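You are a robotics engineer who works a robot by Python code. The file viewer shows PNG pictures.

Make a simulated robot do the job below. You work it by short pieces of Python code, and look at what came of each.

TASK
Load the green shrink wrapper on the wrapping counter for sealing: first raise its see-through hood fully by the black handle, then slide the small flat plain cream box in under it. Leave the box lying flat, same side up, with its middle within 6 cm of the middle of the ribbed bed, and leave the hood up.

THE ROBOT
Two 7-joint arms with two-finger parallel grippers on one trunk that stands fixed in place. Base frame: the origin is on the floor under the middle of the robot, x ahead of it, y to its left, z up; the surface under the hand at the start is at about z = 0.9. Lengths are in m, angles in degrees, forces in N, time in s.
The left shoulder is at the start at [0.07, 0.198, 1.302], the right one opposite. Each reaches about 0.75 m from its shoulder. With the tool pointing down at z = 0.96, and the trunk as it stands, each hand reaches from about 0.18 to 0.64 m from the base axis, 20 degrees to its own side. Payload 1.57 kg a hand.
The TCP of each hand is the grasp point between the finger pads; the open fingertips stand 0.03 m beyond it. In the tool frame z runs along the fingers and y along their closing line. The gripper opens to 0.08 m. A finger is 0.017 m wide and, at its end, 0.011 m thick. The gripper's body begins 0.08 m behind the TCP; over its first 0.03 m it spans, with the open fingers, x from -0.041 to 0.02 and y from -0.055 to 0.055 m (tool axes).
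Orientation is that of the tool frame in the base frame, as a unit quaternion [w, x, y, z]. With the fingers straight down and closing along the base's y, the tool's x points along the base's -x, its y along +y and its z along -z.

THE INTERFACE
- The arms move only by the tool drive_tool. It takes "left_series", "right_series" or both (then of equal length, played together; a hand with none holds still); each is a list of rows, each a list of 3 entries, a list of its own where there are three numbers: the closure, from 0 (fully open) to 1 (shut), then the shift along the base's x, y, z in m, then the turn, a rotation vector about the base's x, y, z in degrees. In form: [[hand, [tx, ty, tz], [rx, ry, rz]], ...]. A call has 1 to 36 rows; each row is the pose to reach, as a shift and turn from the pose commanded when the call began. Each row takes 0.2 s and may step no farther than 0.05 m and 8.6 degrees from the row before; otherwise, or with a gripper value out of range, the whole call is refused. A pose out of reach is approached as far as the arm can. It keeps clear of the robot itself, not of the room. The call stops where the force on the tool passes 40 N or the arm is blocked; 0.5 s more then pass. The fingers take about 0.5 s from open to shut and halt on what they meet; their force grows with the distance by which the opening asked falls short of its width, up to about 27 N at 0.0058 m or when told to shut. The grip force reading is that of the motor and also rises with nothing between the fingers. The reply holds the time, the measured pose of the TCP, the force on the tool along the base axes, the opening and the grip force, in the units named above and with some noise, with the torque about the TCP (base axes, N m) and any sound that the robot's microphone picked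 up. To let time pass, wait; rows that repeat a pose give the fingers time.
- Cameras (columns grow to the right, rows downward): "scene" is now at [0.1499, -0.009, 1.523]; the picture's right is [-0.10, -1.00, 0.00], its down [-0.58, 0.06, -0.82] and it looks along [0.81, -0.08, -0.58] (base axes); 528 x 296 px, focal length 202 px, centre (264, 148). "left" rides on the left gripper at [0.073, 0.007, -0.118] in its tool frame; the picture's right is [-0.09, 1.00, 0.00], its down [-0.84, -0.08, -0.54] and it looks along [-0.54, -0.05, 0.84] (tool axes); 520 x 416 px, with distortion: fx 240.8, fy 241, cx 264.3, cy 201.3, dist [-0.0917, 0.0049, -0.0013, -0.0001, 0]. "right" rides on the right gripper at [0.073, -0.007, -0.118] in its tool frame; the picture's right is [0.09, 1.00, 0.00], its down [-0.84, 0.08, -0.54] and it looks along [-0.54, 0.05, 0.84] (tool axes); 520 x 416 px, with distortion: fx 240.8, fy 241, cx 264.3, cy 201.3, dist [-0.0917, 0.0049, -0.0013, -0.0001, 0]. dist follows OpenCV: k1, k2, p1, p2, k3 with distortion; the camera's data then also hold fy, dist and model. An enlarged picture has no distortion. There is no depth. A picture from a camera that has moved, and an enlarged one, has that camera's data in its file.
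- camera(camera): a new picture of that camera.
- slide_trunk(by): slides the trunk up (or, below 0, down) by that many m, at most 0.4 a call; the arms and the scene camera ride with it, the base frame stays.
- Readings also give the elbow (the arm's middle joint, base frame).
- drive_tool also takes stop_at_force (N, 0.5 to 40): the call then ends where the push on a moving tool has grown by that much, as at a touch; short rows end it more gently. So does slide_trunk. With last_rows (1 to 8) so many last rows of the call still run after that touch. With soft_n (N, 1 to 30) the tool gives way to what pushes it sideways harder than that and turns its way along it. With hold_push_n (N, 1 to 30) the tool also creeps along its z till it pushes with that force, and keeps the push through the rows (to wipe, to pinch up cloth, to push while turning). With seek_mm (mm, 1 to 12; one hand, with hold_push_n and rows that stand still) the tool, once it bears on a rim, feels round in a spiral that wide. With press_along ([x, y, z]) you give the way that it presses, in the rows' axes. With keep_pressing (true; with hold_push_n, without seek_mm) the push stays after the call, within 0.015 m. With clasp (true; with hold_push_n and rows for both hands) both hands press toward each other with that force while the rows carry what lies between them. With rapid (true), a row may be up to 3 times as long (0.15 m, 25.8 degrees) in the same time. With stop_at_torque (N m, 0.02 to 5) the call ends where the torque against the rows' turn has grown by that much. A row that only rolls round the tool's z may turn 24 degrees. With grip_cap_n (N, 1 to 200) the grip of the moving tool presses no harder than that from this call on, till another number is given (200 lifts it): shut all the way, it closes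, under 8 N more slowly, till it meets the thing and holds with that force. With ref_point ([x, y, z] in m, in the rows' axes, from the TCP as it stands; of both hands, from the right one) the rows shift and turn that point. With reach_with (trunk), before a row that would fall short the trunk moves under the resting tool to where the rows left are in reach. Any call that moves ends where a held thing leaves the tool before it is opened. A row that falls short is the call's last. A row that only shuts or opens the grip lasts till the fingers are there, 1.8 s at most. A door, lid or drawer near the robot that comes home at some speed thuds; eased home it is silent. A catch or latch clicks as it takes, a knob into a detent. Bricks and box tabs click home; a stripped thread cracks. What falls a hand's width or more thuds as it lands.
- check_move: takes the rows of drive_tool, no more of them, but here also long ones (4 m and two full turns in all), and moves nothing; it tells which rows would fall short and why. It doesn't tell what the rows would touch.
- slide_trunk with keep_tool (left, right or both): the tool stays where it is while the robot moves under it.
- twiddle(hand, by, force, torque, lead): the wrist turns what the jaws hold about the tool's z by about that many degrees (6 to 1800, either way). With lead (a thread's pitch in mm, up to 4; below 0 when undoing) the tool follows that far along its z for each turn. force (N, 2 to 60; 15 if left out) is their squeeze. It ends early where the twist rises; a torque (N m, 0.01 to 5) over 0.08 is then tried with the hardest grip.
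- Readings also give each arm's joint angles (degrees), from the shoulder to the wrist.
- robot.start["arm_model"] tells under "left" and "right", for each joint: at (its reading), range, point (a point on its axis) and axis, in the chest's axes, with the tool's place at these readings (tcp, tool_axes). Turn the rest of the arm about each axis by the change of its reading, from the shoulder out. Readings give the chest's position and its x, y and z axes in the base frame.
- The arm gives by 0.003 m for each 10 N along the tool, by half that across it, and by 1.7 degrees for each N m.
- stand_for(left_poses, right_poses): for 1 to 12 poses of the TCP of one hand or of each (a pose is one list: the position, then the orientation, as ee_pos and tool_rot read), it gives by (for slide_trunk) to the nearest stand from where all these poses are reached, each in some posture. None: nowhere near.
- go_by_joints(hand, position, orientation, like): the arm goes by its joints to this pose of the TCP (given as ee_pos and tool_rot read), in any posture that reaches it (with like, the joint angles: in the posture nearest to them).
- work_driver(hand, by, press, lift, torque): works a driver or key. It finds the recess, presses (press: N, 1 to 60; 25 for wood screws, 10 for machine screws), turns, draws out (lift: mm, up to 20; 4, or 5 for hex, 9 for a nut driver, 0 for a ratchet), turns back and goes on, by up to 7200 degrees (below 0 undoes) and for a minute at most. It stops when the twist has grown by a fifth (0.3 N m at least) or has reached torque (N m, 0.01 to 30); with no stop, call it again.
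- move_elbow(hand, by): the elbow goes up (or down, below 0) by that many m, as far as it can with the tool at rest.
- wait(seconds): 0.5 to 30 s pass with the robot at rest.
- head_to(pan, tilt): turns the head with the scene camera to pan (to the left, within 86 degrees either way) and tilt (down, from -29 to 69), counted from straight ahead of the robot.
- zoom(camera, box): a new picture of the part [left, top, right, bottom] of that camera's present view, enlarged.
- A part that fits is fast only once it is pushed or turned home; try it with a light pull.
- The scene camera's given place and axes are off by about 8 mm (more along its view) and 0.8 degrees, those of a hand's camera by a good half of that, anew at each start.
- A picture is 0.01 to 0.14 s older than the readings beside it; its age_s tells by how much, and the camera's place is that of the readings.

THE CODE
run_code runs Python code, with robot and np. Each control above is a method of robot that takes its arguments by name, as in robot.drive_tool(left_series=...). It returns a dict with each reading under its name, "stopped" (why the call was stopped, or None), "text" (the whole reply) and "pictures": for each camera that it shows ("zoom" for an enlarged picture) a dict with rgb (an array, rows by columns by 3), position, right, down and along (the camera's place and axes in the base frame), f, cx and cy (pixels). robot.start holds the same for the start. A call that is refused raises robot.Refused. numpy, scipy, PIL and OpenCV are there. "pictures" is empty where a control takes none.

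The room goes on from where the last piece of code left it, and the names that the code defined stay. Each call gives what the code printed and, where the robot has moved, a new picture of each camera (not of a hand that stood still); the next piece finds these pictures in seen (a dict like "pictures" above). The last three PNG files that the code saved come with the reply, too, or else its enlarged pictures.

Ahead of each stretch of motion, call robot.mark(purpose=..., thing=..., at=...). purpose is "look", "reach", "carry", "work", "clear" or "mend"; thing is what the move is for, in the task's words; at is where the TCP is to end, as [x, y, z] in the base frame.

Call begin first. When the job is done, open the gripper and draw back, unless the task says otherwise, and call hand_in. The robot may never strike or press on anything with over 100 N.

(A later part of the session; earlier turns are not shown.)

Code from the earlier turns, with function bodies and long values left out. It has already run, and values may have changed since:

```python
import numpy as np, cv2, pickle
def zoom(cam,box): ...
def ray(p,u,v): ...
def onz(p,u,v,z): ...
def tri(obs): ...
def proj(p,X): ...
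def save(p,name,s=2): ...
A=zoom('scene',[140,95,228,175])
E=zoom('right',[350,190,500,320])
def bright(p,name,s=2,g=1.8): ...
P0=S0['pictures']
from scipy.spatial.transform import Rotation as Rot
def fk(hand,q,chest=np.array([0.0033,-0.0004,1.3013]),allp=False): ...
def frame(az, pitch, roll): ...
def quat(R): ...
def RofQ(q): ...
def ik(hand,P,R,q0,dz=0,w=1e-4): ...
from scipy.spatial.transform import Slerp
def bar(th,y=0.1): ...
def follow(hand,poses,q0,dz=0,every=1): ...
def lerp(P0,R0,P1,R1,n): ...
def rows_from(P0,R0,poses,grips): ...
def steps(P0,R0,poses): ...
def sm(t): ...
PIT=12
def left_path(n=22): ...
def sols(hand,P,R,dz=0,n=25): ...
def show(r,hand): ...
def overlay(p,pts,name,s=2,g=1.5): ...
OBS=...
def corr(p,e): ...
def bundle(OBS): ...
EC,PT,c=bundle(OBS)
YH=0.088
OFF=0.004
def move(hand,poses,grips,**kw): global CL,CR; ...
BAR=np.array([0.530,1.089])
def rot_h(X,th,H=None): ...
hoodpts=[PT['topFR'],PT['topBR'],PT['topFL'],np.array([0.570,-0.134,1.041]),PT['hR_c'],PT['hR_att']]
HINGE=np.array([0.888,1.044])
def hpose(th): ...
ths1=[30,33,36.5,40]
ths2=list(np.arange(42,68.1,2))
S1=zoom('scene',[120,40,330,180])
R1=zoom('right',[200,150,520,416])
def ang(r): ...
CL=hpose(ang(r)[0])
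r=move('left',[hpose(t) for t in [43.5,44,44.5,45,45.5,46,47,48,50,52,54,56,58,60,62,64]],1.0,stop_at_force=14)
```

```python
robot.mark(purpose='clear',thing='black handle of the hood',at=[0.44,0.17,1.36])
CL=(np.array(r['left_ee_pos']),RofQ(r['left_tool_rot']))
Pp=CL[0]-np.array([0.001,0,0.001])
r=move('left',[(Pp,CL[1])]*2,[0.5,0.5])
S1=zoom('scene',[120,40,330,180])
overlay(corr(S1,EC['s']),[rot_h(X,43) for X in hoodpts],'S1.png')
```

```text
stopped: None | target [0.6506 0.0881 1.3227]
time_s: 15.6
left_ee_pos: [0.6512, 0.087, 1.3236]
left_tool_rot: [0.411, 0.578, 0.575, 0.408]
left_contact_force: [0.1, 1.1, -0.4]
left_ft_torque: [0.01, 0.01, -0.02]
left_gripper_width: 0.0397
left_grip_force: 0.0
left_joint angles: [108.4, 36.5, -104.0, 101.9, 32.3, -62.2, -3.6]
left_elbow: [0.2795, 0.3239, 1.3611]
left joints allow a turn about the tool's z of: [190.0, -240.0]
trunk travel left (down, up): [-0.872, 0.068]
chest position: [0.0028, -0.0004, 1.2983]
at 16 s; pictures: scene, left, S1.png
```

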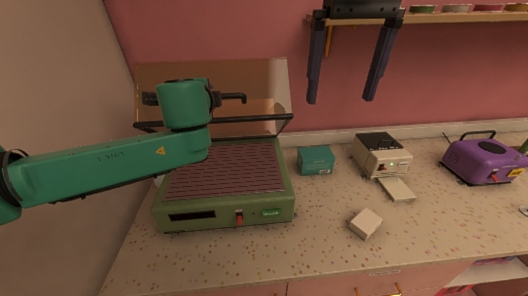

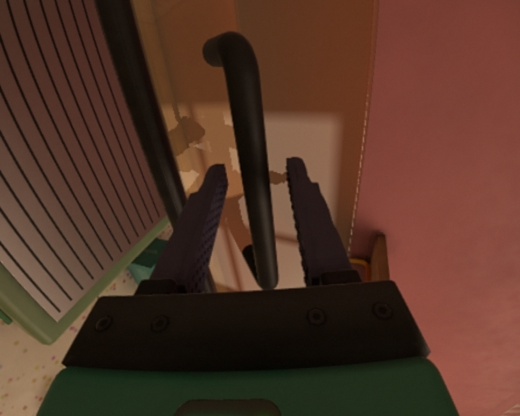

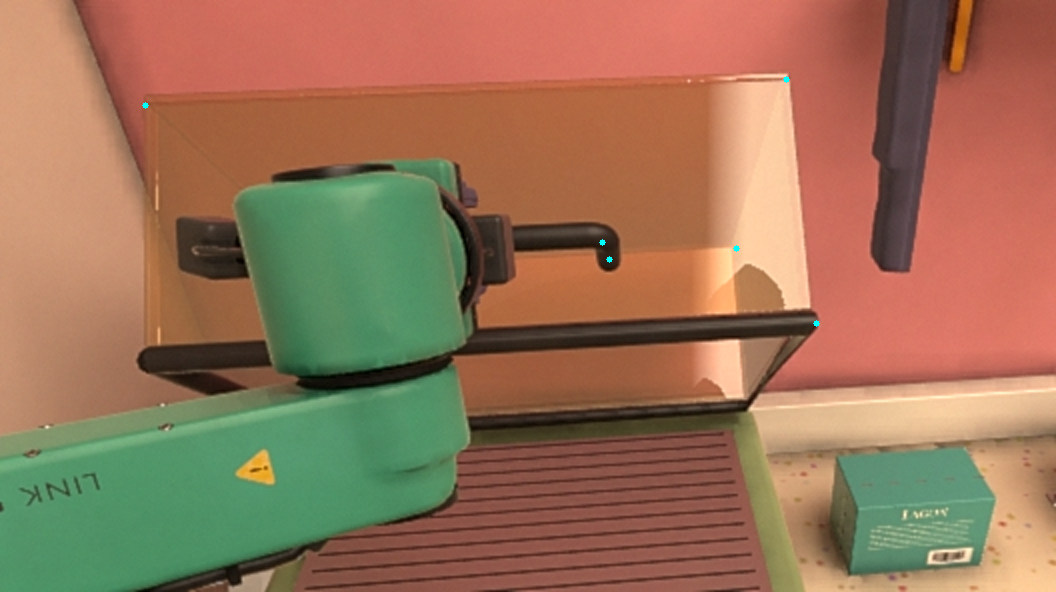

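```python
Pm=np.array(r['left_ee_pos']);Rm=RofQ(r['left_tool_rot'])
K1=zoom('scene',[135,65,235,145]);K2=zoom('right',[380,150,520,330])
def tp(*a): return Pm+Rm@np.array(a)
pts=[tp(x,0,z) for x in(0.073,0.09,0.11,0.13) for z in(-0.118,-0.15)]
overlay(corr(K1,EC['s']),pts,'K1.png');overlay(corr(K2,EC['r']),pts,'K2.png')
K3=zoom('scene',[150,125,310,215]);K3c=corr(K3,EC['s'])
overlay(K3c,[PT[k] for k in('bedFR','bedFL','bedBR','bedBL')],'K3.png')
print('bed centre',np.mean([PT[k] for k in('bedFR','bedFL','bedBR','bedBL')],0),'trim',rot_h(hoodpts[3],43.4))
```

```text
bed centre [0.7301 0.077  1.0338] trim [ 0.6549 -0.134   1.2603]
at 16 s; pictures: K1.png, K2.png, K3.png
```

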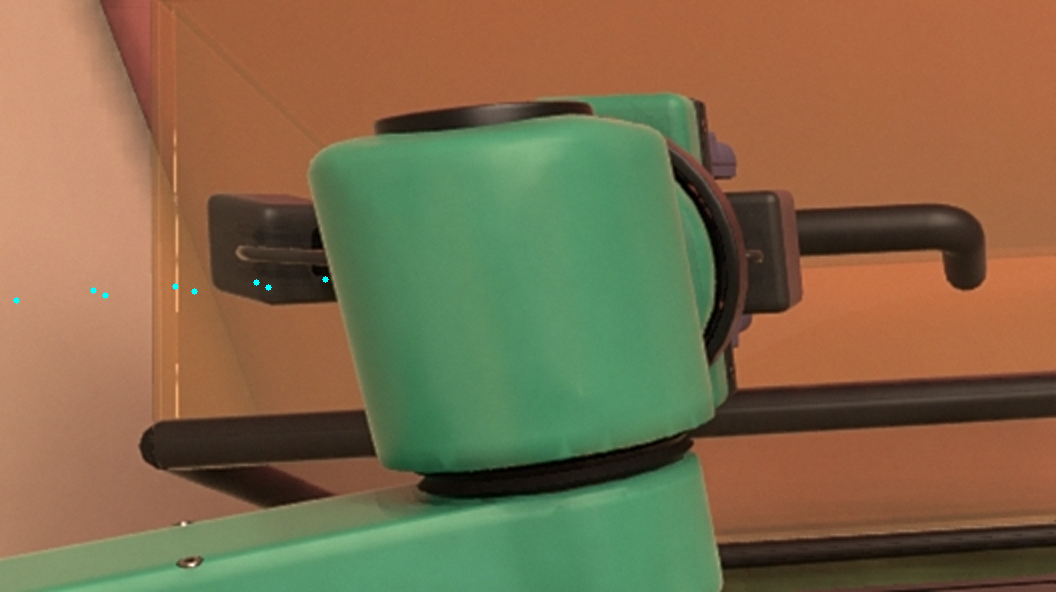

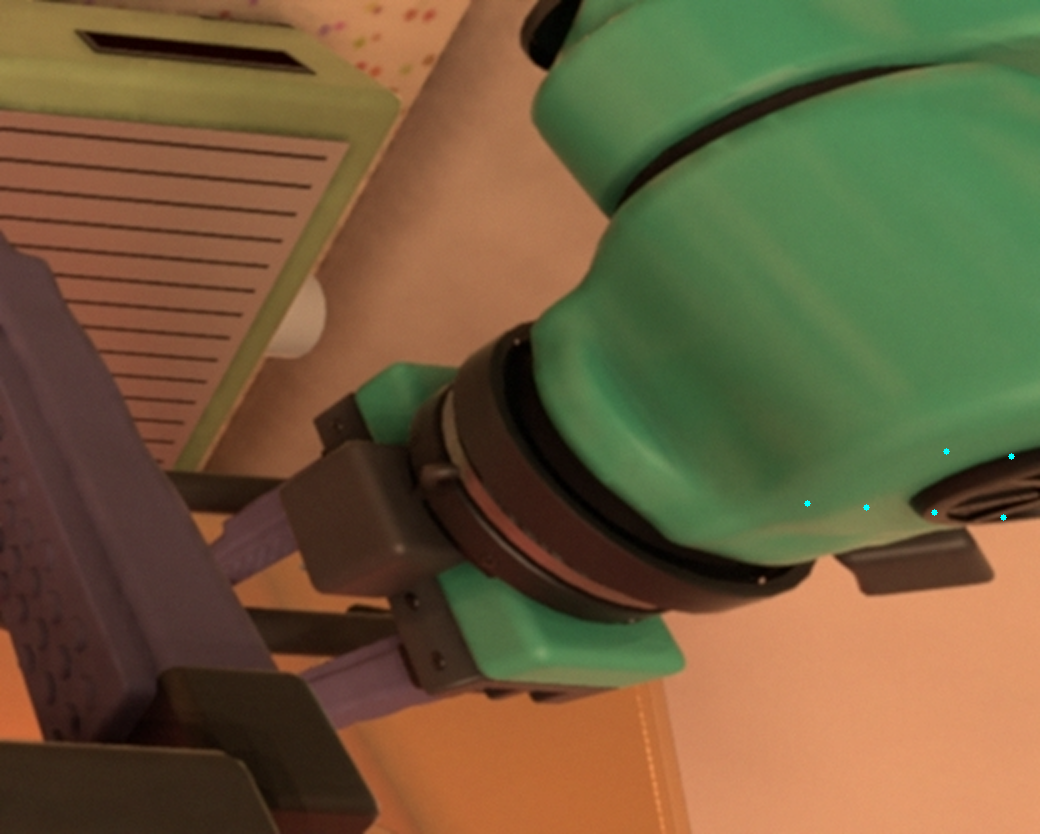

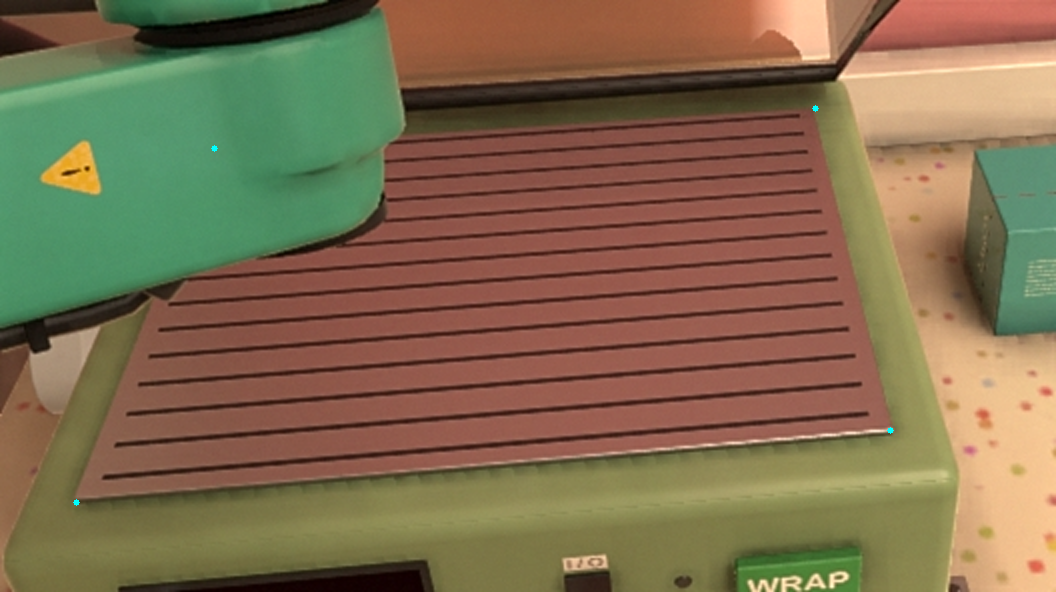

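```python
BC=np.mean([PT[k] for k in('near','left','far','right')],0)
dl=(PT['far']-PT['left'])+(PT['right']-PT['near']);ds=(PT['left']-PT['near'])+(PT['far']-PT['right'])
AZ=np.degrees(np.arctan2(dl[1],dl[0]));print(BC,AZ,np.degrees(np.arctan2(ds[1],ds[0]))-90,np.linalg.norm(dl)/2,np.linalg.norm(ds)/2)
AZ=-58.5;PB=30;BACK=0.016;TZ=0.899+0.028
def hd(az): return np.array([np.cos(np.radians(az)),np.sin(np.radians(az)),0])
RB=frame(AZ,PB,180);GB=np.array([BC[0],BC[1],TZ])-BACK*hd(AZ)
PREB=GB-0.045*RB[:,2]+np.array([0,0,0.04]);print(GB,PREB)
CR=(np.array(r['right_ee_pos']),RofQ(r['right_tool_rot']))
N=26
def right_path(n=N):
    sl=Slerp([0,1],Rot.from_matrix([CR[1],RB]));out=[]
    for t in np.linspace(0,1,n+1)[1:]:
        s=0.5*t+0.5*sm(t)
        P=CR[0]+(PREB-CR[0])*s+np.array([0.02,-0.05,0])*np.sin(np.pi*s)
        out.append((P,sl(0.7*t+0.3*sm(t)).as_matrix()))
    return out
rp=right_path();print(steps(*CR,rp))
q=follow('right',rp+[(GB,RB)],r['right_joint angles'],every=2)
AZP=20;RP=frame(AZP,PB,180);BED=np.array([0.730,0.077,1.034])
GP=BED+np.array([0,0,0.028])-(BACK+0.006)*hd(AZP)
def carry_path(GB,AZ,n=20):
    # Bezier: up first, across, then level in over the bed
    end=GP+np.array([0,0,0.014])
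    c=[GB,GB+np.array([-0.01,0,0.24]),np.array([0.50,-0.10,1.10]),np.array([0.55,0.0,1.085]),end]
    from math import comb
    T=np.linspace(0,1,400);C=sum(comb(4,i)*((1-T)**(4-i)*T**i)[:,None]*c[i] for i in range(5))
    L=np.r_[0,np.cumsum(np.linalg.norm(np.diff(C,axis=0),axis=1))];out=[]
    for t in np.linspace(0,1,n+1)[1:]:
        s=0.35*t+0.65*sm(t);P=np.array([np.interp(s*L[-1],L,C[:,k]) for k in range(3)])
        out.append((P,frame(AZ+(AZP-AZ)*sm((t-0.12)/0.78),PB,180)))
    return out
cp=carry_path(GB,AZ,22);print(steps(GB,RB,cp))
q=follow('right',cp+[(GP,RP)],q,every=2)
LEND=np.array([0.52,0.16,1.39]);L0=CL[0]-0.07*CL[1][:,2]
def left_ret(n=N,m=11):
    out=[]
    for i in range(1,n+1):
        s=sm(i/m);out.append(((1-s)**2*CL[0]+2*s*(1-s)*(CL[0]-0.11*CL[1][:,2])+s*s*LEND,CL[1]))
    return out
lr=left_ret();follow('left',lr[:11],r['left_joint angles'],every=2)
print(robot.check_move(left_series=rows_from(*CL,lr,0.5),right_series=rows_from(*CR,rp,0))['text'])
print(robot.check_move(right_series=rows_from(*CR,rp[1::2]+[(GB,RB)]+cp[1::2]+[(GP,RP)],0))['text'])
```

```text
[ 0.5195 -0.3696  0.9381] -58.79597429286701 -58.09395413463528 0.08940660219111375 0.05875893759952349
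[ 0.5111 -0.356   0.927 ] [ 0.4907 -0.3228  0.9895]
(np.float64(0.023013440624513864), np.float64(5.74498269961629))
0 [ 0.449 -0.157  1.407] [ 143.   25. -107.   69.  132. -115.   43.] err 0.0000 elbow [ 0.22 -0.28  1.49]
2 [ 0.455 -0.175  1.384] [ 141.   26. -109.   72.  129. -115.   34.] err 0.0000 elbow [ 0.22 -0.29  1.48]
4 [ 0.462 -0.197  1.355] [ 139.   28. -111.   77.  125. -114.   26.] err 0.0000 elbow [ 0.23 -0.3   1.47]
6 [ 0.47  -0.221  1.321] [ 136.   31. -114.   83.  119. -113.   17.] err 0.0000 elbow [ 0.24 -0.31  1.46]
8 [ 0.477 -0.245  1.283] [ 133.   34. -118.   89.  112. -110.    8.] err 0.0000 elbow [ 0.24 -0.32  1.44]
10 [ 0.484 -0.268  1.244] [ 130.   36. -122.   95.  104. -106.    1.] err 0.0000 elbow [ 0.24 -0.33  1.43]
12 [ 0.489 -0.286  1.203] [ 127.   38. -127.  100.   96. -102.   -6.] err 0.0000 elbow [ 0.25 -0.33  1.42]
14 [ 0.492 -0.301  1.162] [ 124.   38. -132.  105.   87.  -98.  -11.] err 0.0000 elbow [ 0.25 -0.34  1.4 ]
16 [ 0.494 -0.31   1.122] [ 121.   38. -138.  109.   78.  -93.  -14.] err 0.0000 elbow [ 0.26 -0.34  1.39]
18 [ 0.494 -0.316  1.085] [ 117.   36. -143.  111.   69.  -90.  -16.] err 0.0000 elbow [ 0.27 -0.33  1.38]
20 [ 0.493 -0.32   1.051] [ 112.   35. -147.  112.   59.  -88.  -17.] err 0.0000 elbow [ 0.28 -0.33  1.36]
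22 [ 0.492 -0.321  1.022] [ 105.   37. -147.  111.   48.  -89.  -21.] err 0.0000 elbow [ 0.28 -0.34  1.33]
24 [ 0.491 -0.322  0.999] [  98.   38. -147.  109.   39.  -89.  -25.] err 0.0000 elbow [ 0.28 -0.34  1.31]
26 [ 0.511 -0.356  0.927] [  85.   35. -147.   91.   32.  -79.  -26.] err 0.0000 elbow [ 0.28 -0.33  1.26]
(np.float64(0.03670252863010975), np.float64(6.84681272057183))
0 [ 0.511 -0.356  0.939] [  87.   37. -147.   94.   32.  -80.  -27.] err 0.0000 elbow [ 0.28 -0.34  1.27]
2 [ 0.509 -0.351  0.976] [  93.   40. -147.  101.   32.  -83.  -30.] err 0.0000 elbow [ 0.27 -0.35  1.29]
4 [ 0.507 -0.333  1.024] [ 101.   45. -147.  112.   31.  -87.  -34.] err 0.0000 elbow [ 0.26 -0.36  1.32]
6 [ 0.507 -0.291  1.068] [ 108.   46. -146.  122.   29.  -89.  -40.] err 0.0000 elbow [ 0.25 -0.37  1.34]
8 [ 0.512 -0.227  1.094] [ 111.   42. -144.  127.   27.  -88.  -44.] err 0.0000 elbow [ 0.26 -0.36  1.35]
10 [ 0.524 -0.155  1.101] [ 111.   36. -141.  126.   24.  -82.  -47.] err 0.0000 elbow [ 0.28 -0.33  1.36]
12 [ 0.546 -0.086  1.097] [ 109.   29. -139.  119.   20.  -72.  -51.] err 0.0000 elbow [ 0.29 -0.3   1.36]
14 [ 0.58  -0.026  1.09 ] [ 106.   22. -137.  107.   17.  -58.  -55.] err 0.0000 elbow [ 0.31 -0.27  1.35]
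16 [0.623 0.018 1.083] [ 101.   15. -136.   91.   15.  -42.  -59.] err 0.0000 elbow [ 0.31 -0.25  1.33]
18 [0.665 0.048 1.079] [  96.    8. -135.   72.   16.  -29.  -63.] err 0.0000 elbow [ 0.32 -0.21  1.31]
20 [0.698 0.065 1.077] [  92.   -1. -138.   55.   24.  -21.  -67.] err 0.0000 elbow [ 0.32 -0.18  1.29]
22 [0.709 0.069 1.062] [  87.   -5. -140.   44.   28.  -16.  -69.] err 0.0000 elbow [ 0.32 -0.16  1.27]
0 [0.646 0.088 1.324] [ 108.   37. -104.  103.   33.  -63.   -4.] err 0.0000 elbow [0.28 0.33 1.36]
2 [0.615 0.091 1.336] [ 111.   41. -103.  111.   34.  -67.   -3.] err 0.0000 elbow [0.27 0.34 1.37]
4 [0.575 0.102 1.353] [ 114.   47. -101.  121.   37.  -72.   -4.] err 0.0000 elbow [0.25 0.36 1.37]
6 [0.543 0.123 1.371] [117.  54. -99. 129.  41. -75.  -6.] err 0.0000 elbow [0.22 0.38 1.38]
8 [0.525 0.148 1.385] [119.  61. -97. 133.  45. -75. -10.] err 0.0000 elbow [0.2  0.4  1.37]
10 [0.52 0.16 1.39] [120.  63. -96. 134.  47. -74. -12.] err 0.0000 elbow [0.19 0.41 1.37]
every row is in reach
right hand would fall short: row 22 (row 22: the arm would meet the other arm; short by 0.044 m and 235.0 degrees; another posture of the arm reaches the last pose; with reach_with the robot looks for a place from which the rows are in reach)
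at 16 s; pictures: scene
```

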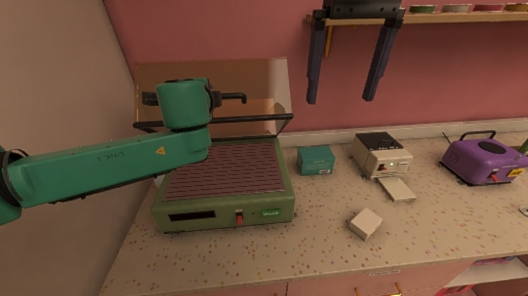

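```python
LEND=np.array([0.55,0.12,1.375])
lr=[]
for i in range(1,7):
    s=0.3*i/6+0.7*sm(i/6);lr.append(((1-s)**2*CL[0]+2*s*(1-s)*(CL[0]-0.085*CL[1][:,2])+s*s*LEND,CL[1]))
robot.mark(purpose='clear',thing='black handle of the hood',at=[float(v) for v in LEND])
rl=move('left',lr,[0.5,0.5,0.5,0.3,0.1,0.0])
if not rl['stopped']:
    robot.mark(purpose='reach',thing='small flat plain cream box',at=[float(v) for v in GB])
    r=move('right',rp,0.0)
```

```text
stopped: None | target [0.55  0.12  1.375]
time_s: 17.2
left_ee_pos: [0.5518, 0.1186, 1.3763]
left_tool_rot: [0.412, 0.577, 0.575, 0.408]
left_contact_force: [0.0, -0.2, 1.0]
left_ft_torque: [-0.01, -0.01, -0.02]
left_gripper_width: 0.0796
left_grip_force: 0.2
left_joint angles: [117.4, 52.7, -97.9, 127.1, 41.6, -74.5, -6.8]
left_elbow: [0.2235, 0.3817, 1.3738]
left joints allow a turn about the tool's z of: [180.0, -250.0]
the left forearm leant on something, up to 12 N
trunk travel left (down, up): [-0.872, 0.068]
chest position: [0.003, 0.0, 1.2973]
stopped: None | target [ 0.4907 -0.3228  0.9895]
time_s: 23.5
right_ee_pos: [0.4895, -0.3248, 0.9905]
right_tool_rot: [0.244, 0.756, -0.424, 0.435]
right_contact_force: [-0.9, -0.4, 0.2]
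right_ft_torque: [-0.03, -0.01, -0.04]
right_gripper_width: 0.0799
right_grip_force: 0.3
right_joint angles: [83.9, 47.2, -130.9, 108.3, 25.4, -95.4, -35.8]
right_elbow: [0.2546, -0.3667, 1.2606]
right joints allow a turn about the tool's z of: [280.0, -140.0]
the left forearm leant on something, up to 15 N
trunk travel left (down, up): [-0.872, 0.068]
chest position: [0.0029, -0.0011, 1.2993]
at 23 s; pictures: scene, right, left
```

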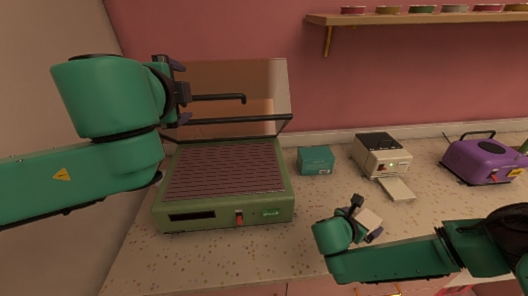

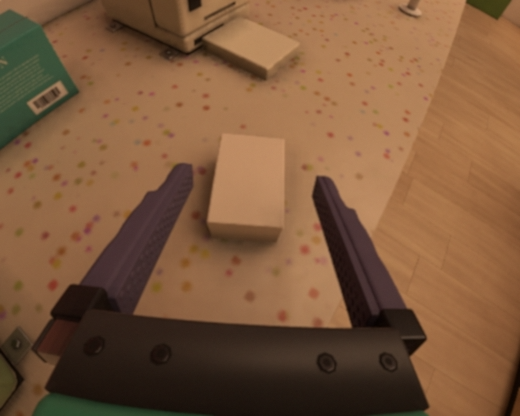

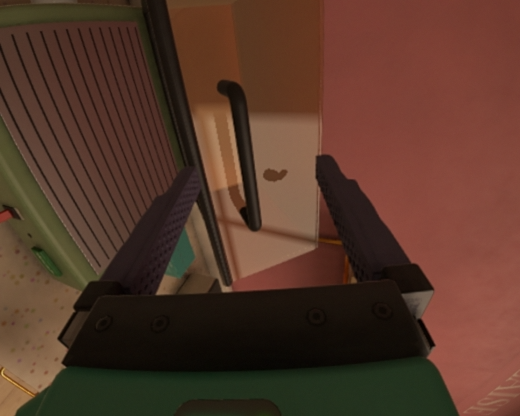

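```python
print(tri([(corr(A,EC['s']),125,73),(corr(E,EC['r']),229,370)]))
Lc=corr(P0['left'],EC['l']);Rc=corr(P0['right'],EC['r'])
print('skirting foot',onz(Lc,303,20,0.0),onz(Lc,303,50,0.0),onz(Rc,377,20,0.0),onz(Rc,364,65,0.0))
print(r['left_elbow'],r['left_joint angles'],r['left_ee_pos'])
q=np.array(r['left_joint angles'])
for d in([0.0,-0.03,0],[0.015,-0.03,0],[0.02,-0.04,0],[0,-0.05,0]):
    q2,e=ik('left',CL[0]+np.array(d),CL[1],q);print(d,q2.round(0),fk('left',q2,allp=True)[2][3].round(3))
pts=fk('left',q,allp=True)[2];sh,el,wr=pts[1],pts[3],pts[5];ax=(wr-sh)/np.linalg.norm(wr-sh);print(el)
for a in(-45,-30,-15,15,30,45):print(a,sh+Rot.from_rotvec(ax*np.radians(a)).apply(el-sh))
```

```text
(array([1.0357, 0.4389, 1.1127]), [0.0034, 0.0034])
skirting foot [0.2286 0.4309 0.    ] [0.3745 0.4259 0.    ] [0.1399 0.4428 0.    ] [0.3714 0.4309 0.    ]
[0.2278, 0.3806, 1.3771] [117.2, 52.7, -98.0, 127.1, 41.4, -74.5, -6.6] [0.5518, 0.1185, 1.3763]
[0.0, -0.03, 0] [117.  46. -98. 125.  42. -77.  -4.] [0.243 0.359 1.386]
[0.015, -0.03, 0] [116.  45. -99. 121.  41. -75.  -5.] [0.248 0.354 1.385]
[0.02, -0.04, 0] [116.  42. -99. 119.  41. -75.  -4.] [0.254 0.346 1.388]
[0, -0.05, 0] [117.  42. -98. 123.  42. -79.  -2.] [0.254 0.344 1.391]
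[0.2257 0.3798 1.378 ]
-45 [0.2824 0.3146 1.2354]
-30 [0.2693 0.3492 1.2786]
-15 [0.2499 0.3714 1.3272]
15 [0.1981 0.3738 1.4274]
30 [0.1692 0.3538 1.4721]
45 [0.1409 0.3211 1.5091]
at 23 s; pictures: none, as the robot has not moved
```

```python
LE2=CL[0]+np.array([0.012,-0.042,0.005])
robot.mark(purpose='mend',thing='left elbow off the side wall',at=[float(v) for v in LE2])
rl=move('left',[(CL[0]+(LE2-CL[0])*t,CL[1]) for t in(0.3,0.75,1)],0.0)
B2=zoom('right',[160,110,340,260]);B2c=corr(B2,EC['r'])
Pm=np.array(rl['right_ee_pos']);Rm=RofQ(rl['right_tool_rot'])
overlay(B2c,[PT[k] for k in('near','left','far','right','nearB','leftB')]+[tp(0.006,s*0.04,0.03) for s in(-1,1)],'B2.png',g=1.2)
```

```text
stopped: None | target [0.562 0.078 1.38 ]
time_s: 24.6
left_ee_pos: [0.5643, 0.0783, 1.3812]
left_tool_rot: [0.411, 0.577, 0.575, 0.409]
left_contact_force: [0.3, -1.1, 0.4]
left_ft_torque: [0.02, -0.01, -0.03]
left_gripper_width: 0.0796
left_grip_force: 0.0
left_joint angles: [116.5, 42.6, -97.3, 120.6, 41.6, -77.0, -4.0]
left_elbow: [0.2503, 0.3459, 1.3889]
left joints allow a turn about the tool's z of: [190.0, -240.0]
trunk travel left (down, up): [-0.872, 0.068]
chest position: [0.0033, 0.0002, 1.2999]
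at 25 s; pictures: scene, left, B2.png
```

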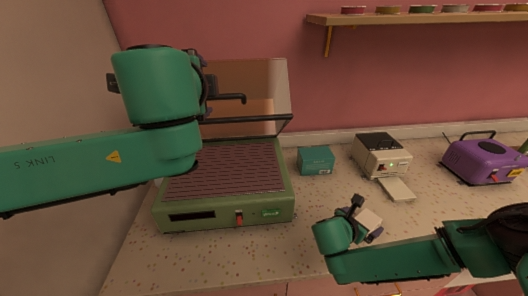

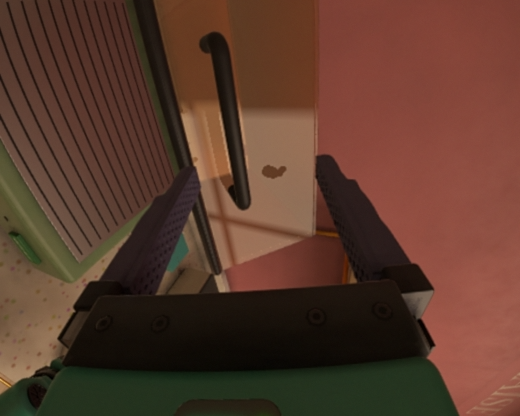

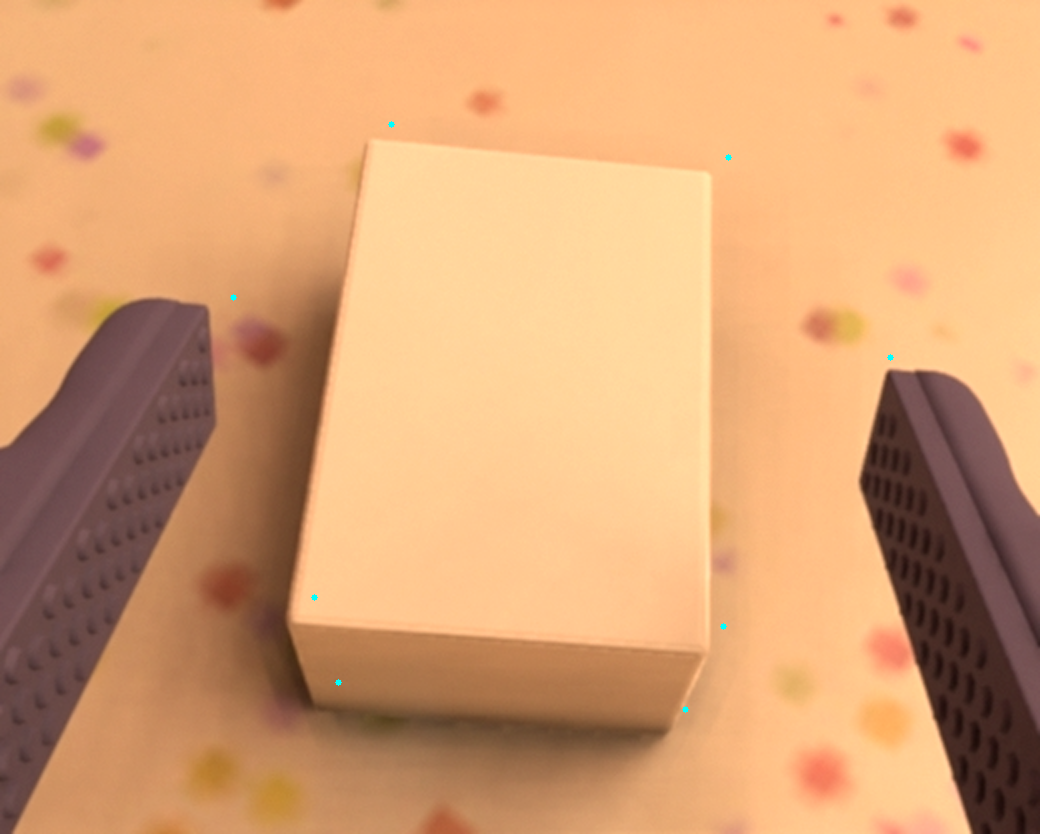

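```python
for k,uv in {'far':(370,140),'right':(710,173),'left':(290,621),'near':(708,651),'leftB':(314,706),'nearB':(668,731)}.items():
    OBS[k].append(('r',B2,*uv))
EC,PT,c=bundle(OBS);print(c,EC)
for k in('near','left','far','right','nearB','leftB','bedFR','bedFL','bedBR','bedBL','red','hR_c'):print(k,PT[k])
B2c=corr(B2,EC['r'])
print('tips',[(proj(B2c,tp(0.006,s*0.04,0.03))[0]*2+.5).round(0) for s in(-1,1)])
BC=np.mean([PT[k] for k in('near','left','far','right')],0)
dl=(PT['far']-PT['left'])+(PT['right']-PT['near']);ds=(PT['left']-PT['near'])+(PT['far']-PT['right'])
print(BC,np.degrees(np.arctan2(dl[1],dl[0])),np.degrees(np.arctan2(ds[1],ds[0]))-90,np.linalg.norm(dl)/2,np.linalg.norm(ds)/2)
print('in tool',Rm.T@(BC-Pm), 'measured-commanded',Pm-CR[0])
```

```text
20.828757070158975 {'s': array([-0.0064,  0.0024,  0.0105, -0.0019, -0.002 ,  0.0158]), 'r': array([ 0.006 , -0.0015,  0.0036,  0.0023,  0.0088, -0.0027]), 'l': array([ 0.0044,  0.0034, -0.0002,  0.0054,  0.0028,  0.0072])}
near [ 0.4702 -0.3434  0.9398]
left [ 0.5198 -0.3126  0.9401]
far [ 0.5662 -0.3885  0.9394]
right [ 0.5163 -0.4195  0.9389]
nearB [ 0.4705 -0.3438  0.9007]
leftB [ 0.5209 -0.3133  0.9005]
bedFR [ 0.5898 -0.1085  1.0341]
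bedFL [0.5909 0.2686 1.0328]
bedBR [ 0.8646 -0.1114  1.0373]
bedBL [0.8678 0.2665 1.0363]
red [0.5048 0.0776 0.9026]
hR_c [0.5288 0.003  1.0886]
tips [array([214., 303.]), array([874., 363.])]
[ 0.5181 -0.366   0.9396] -58.71334576820933 -58.18878795433306 0.08896702315617844 0.05852325243154695
in tool [-0.019  -0.0032  0.0687] measured-commanded [-0.0012 -0.0022  0.001 ]
at 25 s; pictures: none, as the robot has not moved
```

```python
TZ=0.929
GB=np.array([BC[0],BC[1],TZ])-BACK*hd(AZ)+np.array([0.0005,0.0005,0])
robot.mark(purpose='reach',thing='small flat plain cream box',at=[float(v) for v in GB])
ps=[(CR[0]+(GB-CR[0])*t,RB) for t in(0.2,0.5,0.78,0.95,1,1)]
r=move('right',ps,[0,0,0,0,0,1.0],grip_cap_n=14)
```

```text
stopped: None | target [ 0.5103 -0.3519  0.929 ]
time_s: 27.1
right_ee_pos: [0.5093, -0.353, 0.929]
right_tool_rot: [0.244, 0.755, -0.425, 0.436]
right_contact_force: [0.1, 1.1, 0.9]
right_ft_torque: [0.03, 0.01, 0.02]
right_gripper_width: 0.0594
right_grip_force: 13.0
right_joint angles: [69.2, 45.3, -122.6, 91.2, 18.1, -86.2, -38.1]
right_elbow: [0.2437, -0.3611, 1.2139]
right joints allow a turn about the tool's z of: [270.0, -140.0]
trunk travel left (down, up): [-0.872, 0.068]
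chest position: [0.004, -0.0003, 1.2976]
at 27 s; pictures: scene, right
```

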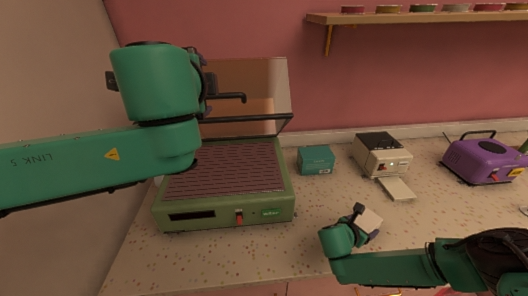

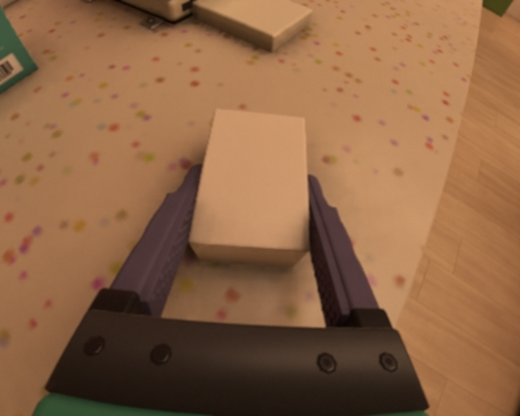

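```python
BED=np.mean([PT[k] for k in('bedFR','bedFL','bedBR','bedBL')],0);print(BED)
GP=BED+np.array([0,0,0.029])-(BACK+0.005)*hd(AZP)
cp=carry_path(GB,AZ,22);print(steps(GB,RB,cp))
# clearance of the box over the machine's top, and of the camera housing to the hood's front edge
worst=9;worst2=9
for P,R in cp:
    h=R[:,2].copy();h[2]=0;h/=np.linalg.norm(h);s=np.array([-h[1],h[0],0])
    for a in(-0.03,0.062):
        for b in(-0.045,0.045):
            X=P+a*h+b*s-np.array([0,0,0.029])
            if X[0]>0.52 and X[1]>-0.19: worst=min(worst,X[2]-1.036)
    C_=P+R@np.array([0.105,0,-0.12]);worst2=min(worst2,np.hypot(C_[0]-0.655,C_[2]-1.26)-0.008)
print('clearances',worst,worst2)
ck=robot.check_move(right_series=rows_from(*CR,cp+[(GP,RP)],1.0))['text'];print(ck)
if ck.startswith('every row'):
    robot.mark(purpose='carry',thing='small flat plain cream box',at=[float(v) for v in GP])
    r=move('right',cp,1.0)
```

```text
[0.7283 0.0788 1.0351]
(np.float64(0.036518809477911675), np.float64(6.84681272057183))
clearances 0.013115256262651975 0.022982989432950705
every row is in reach
stopped: None | target [0.7085 0.0716 1.0781]
time_s: 32.8
right_ee_pos: [0.7081, 0.068, 1.0781]
right_tool_rot: [-0.087, 0.853, 0.15, 0.493]
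right_contact_force: [0.6, 0.8, -0.3]
right_ft_torque: [-0.01, 0.04, -0.04]
right_gripper_width: 0.0588
right_grip_force: 12.6
right_joint angles: [82.7, 1.9, -116.7, 52.5, 26.6, -26.7, -91.4]
right_elbow: [0.3149, -0.183, 1.2517]
right joints allow a turn about the tool's z of: [230.0, -110.0]
trunk travel left (down, up): [-0.872, 0.068]
chest position: [0.0051, 0.0, 1.2992]
at 33 s; pictures: scene, right
```

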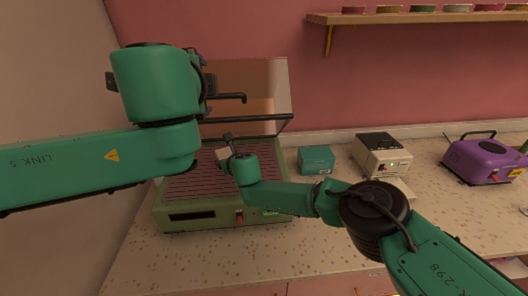

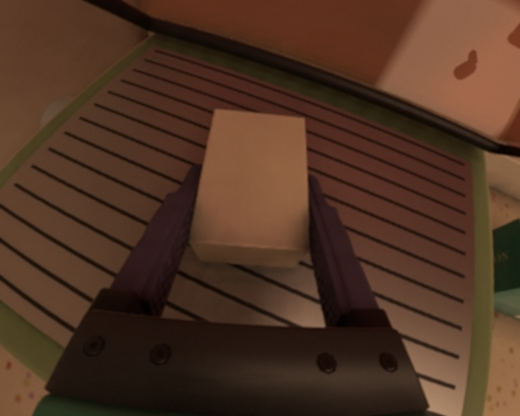

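```python
ps=[(CR[0]+np.array([0.0005,0.001,-d]),RP) for d in(0.005,0.009,0.012,0.014,0.016,0.018,0.020,0.022)]
r=move('right',ps,1.0,stop_at_force=4)
```

```text
stopped: stopped in row 7 (right hand): the force on the tool changed by as much as was asked; the commanded pose now lies on the row's line, as far along as the tool got | target [0.709  0.0726 1.0561]
time_s: 34.7
right_ee_pos: [0.7075, 0.0722, 1.0634]
right_tool_rot: [-0.086, 0.853, 0.149, 0.493]
right_contact_force: [0.3, 0.0, 0.4]
right_ft_torque: [0.01, 0.05, -0.02]
right_gripper_width: 0.0588
right_grip_force: 12.9
right_joint angles: [80.1, 0.1, -116.8, 48.4, 24.9, -25.0, -90.6]
right_elbow: [0.3132, -0.1747, 1.247]
right joints allow a turn about the tool's z of: [220.0, -110.0]
trunk travel left (down, up): [-0.872, 0.068]
chest position: [0.0047, 0.0005, 1.2992]
stopped in row 7 (right hand): the force on the tool changed by as much as was asked; the commanded pose now lies on the row's line, as far along as the tool got
at 35 s; pictures: scene, right
```

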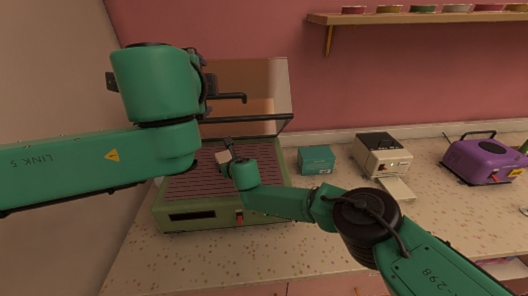

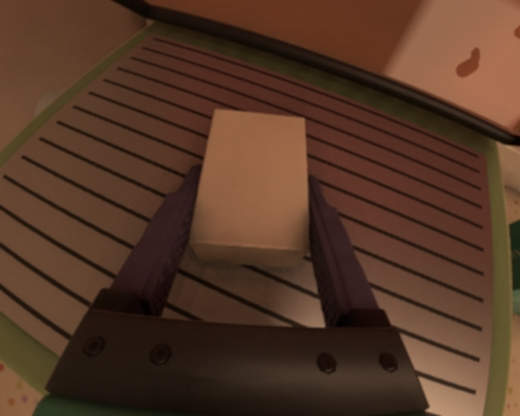

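```python
P0r,R0r=CR
END=P0r-0.21*hd(AZP)+np.array([0,-0.06,0.07])
ps=[(P0r,R0r)]
c1=P0r-0.13*hd(AZP)+np.array([0,0,0.035])
for i in range(1,10):
    s=0.25*i/9+0.75*sm(i/9);ps.append(((1-s)**2*P0r+2*s*(1-s)*c1+s*s*END,R0r))
print(steps(P0r,R0r,ps),END)
ck=robot.check_move(right_series=rows_from(*CR,ps,0.0))['text'];print(ck)
if ck.startswith('every row'):
    robot.mark(purpose='clear',thing='small flat plain cream box',at=[float(v) for v in END])
    r=move('right',ps,0.0)
    F1=zoom('scene',[140,45,330,215]);F2=zoom('right',[60,0,460,320])
    bright(F1,'F1.png',g=1.3);bright(F2,'F2.png',g=1.5)
```

```text
(np.float64(0.037673696811764835), np.float64(0.0)) [ 0.5102 -0.0596  1.1334]
every row is in reach
stopped: None | target [ 0.5102 -0.0596  1.1334]
time_s: 38.1
right_ee_pos: [0.5111, -0.0614, 1.1348]
right_tool_rot: [-0.087, 0.853, 0.15, 0.493]
right_contact_force: [0.2, 0.3, -0.3]
right_ft_torque: [0.01, 0.0, -0.03]
right_gripper_width: 0.08
right_grip_force: 0.0
right_joint angles: [92.5, 55.9, -117.0, 131.8, 7.3, -53.6, -87.1]
right_elbow: [0.2304, -0.3917, 1.2949]
right joints allow a turn about the tool's z of: [350.0, -110.0]
trunk travel left (down, up): [-0.872, 0.068]
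chest position: [0.0033, -0.001, 1.2971]
at 38 s; pictures: scene, right, F1.png, F2.png
```

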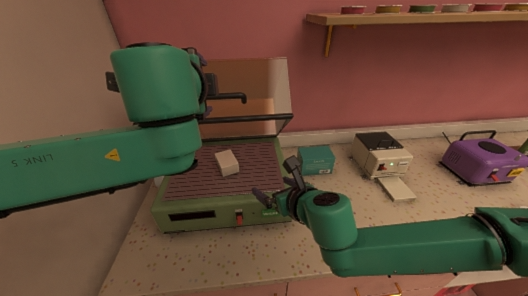

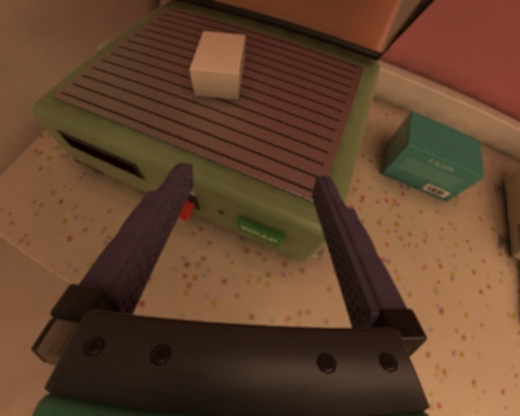

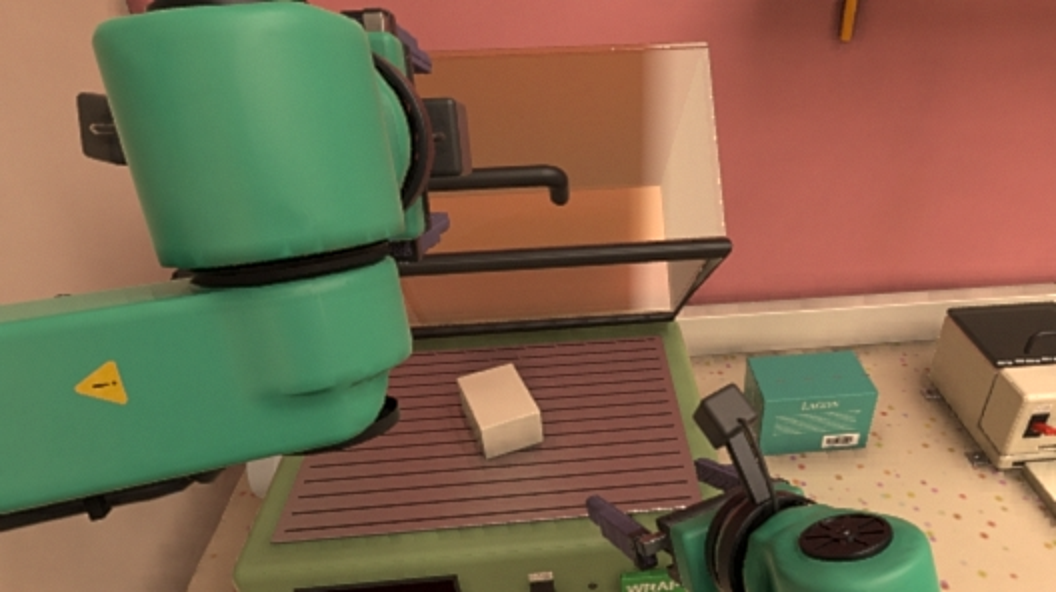

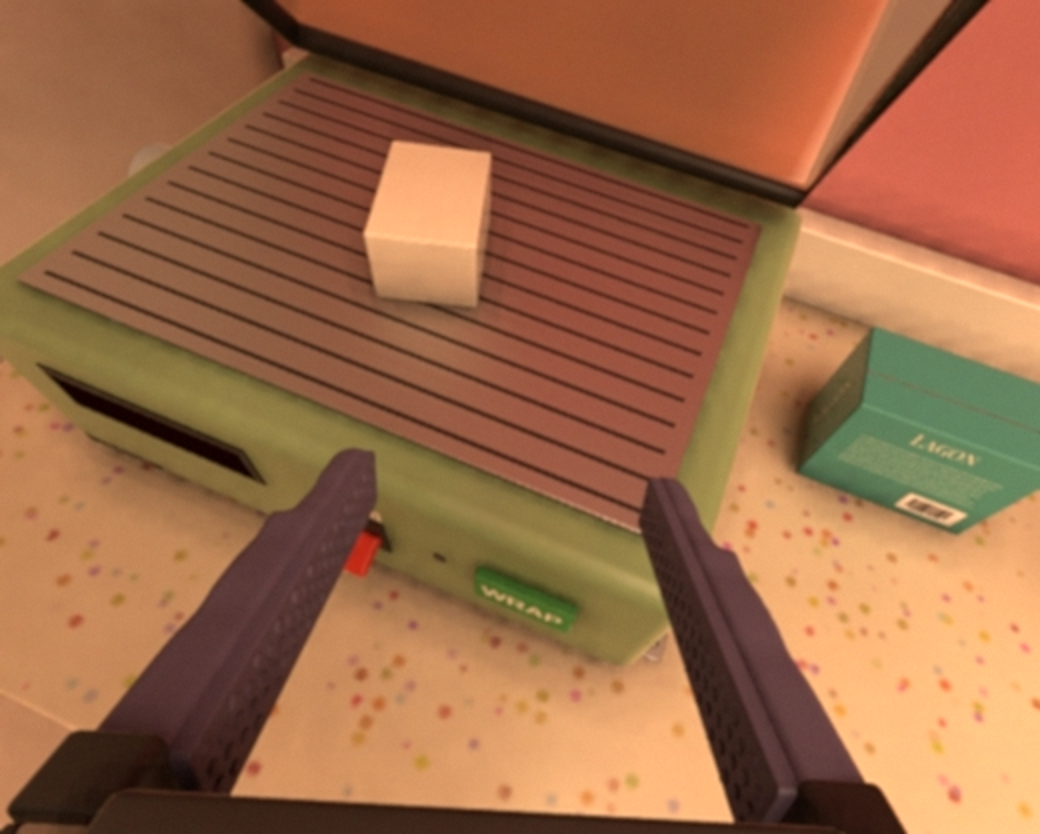

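```python
F1c=corr(F1,EC['s']);F2c=corr(F2,EC['r'])
cs=[tri([(F1c,a[0]/2,a[1]/2),(F2c,b[0]/2,b[1]/2)]) for a,b in(((457,378),(393,141)),((512,363),(491,153)),((540,411),(478,249)),((482,430),(365,234)))]
for c in cs:print(c)
Cn=np.mean([c[0] for c in cs],0)
bedc=np.mean([onz(F2c,u/2,v/2,1.035) for u,v in((18,280),(308,73),(762,226),(660,540))],0)
print('box',Cn,'bed',BED,bedc,'offset',np.linalg.norm((Cn-BED)[:2]))
S2=zoom('scene',[120,40,330,180])
overlay(corr(S2,EC['s']),[rot_h(X,43) for X in hoodpts],'S2.png')
```

```text
(array([0.7607, 0.1198, 1.0713]), [0.0, 0.0])
(array([0.781 , 0.0635, 1.0712]), [0.0001, 0.0001])
(array([0.7003, 0.0341, 1.0672]), [0.0006, 0.0006])
(array([0.675 , 0.0885, 1.0713]), [0.0003, 0.0003])
box [0.7292 0.0765 1.0703] bed [0.7283 0.0788 1.0351] [0.7288 0.0753 1.035 ] offset 0.0025292540318234687
at 38 s; pictures: S2.png
```

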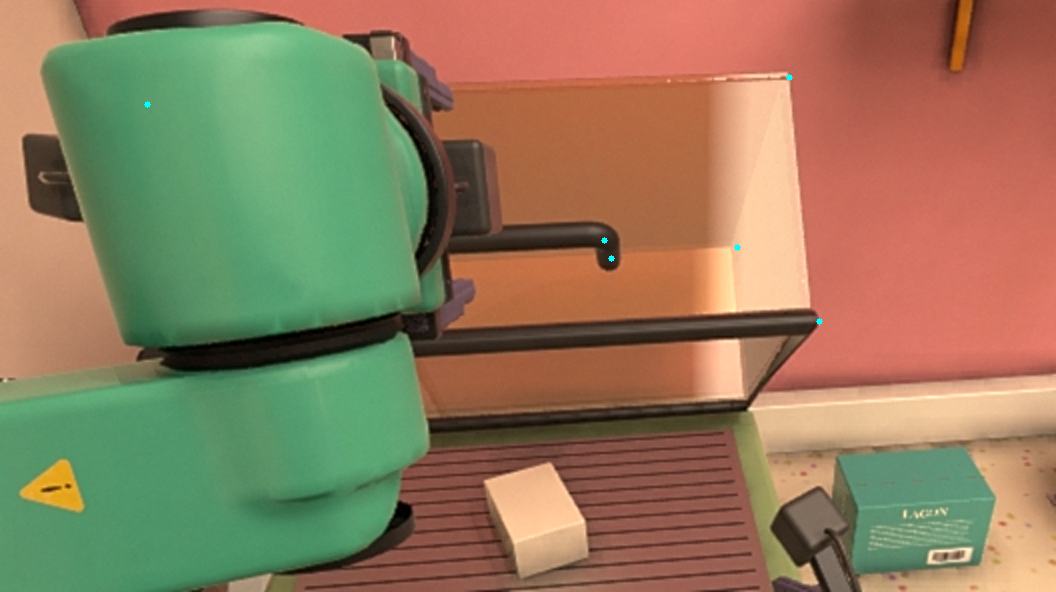

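Request:
hand_in()

```text
Handed in.
```

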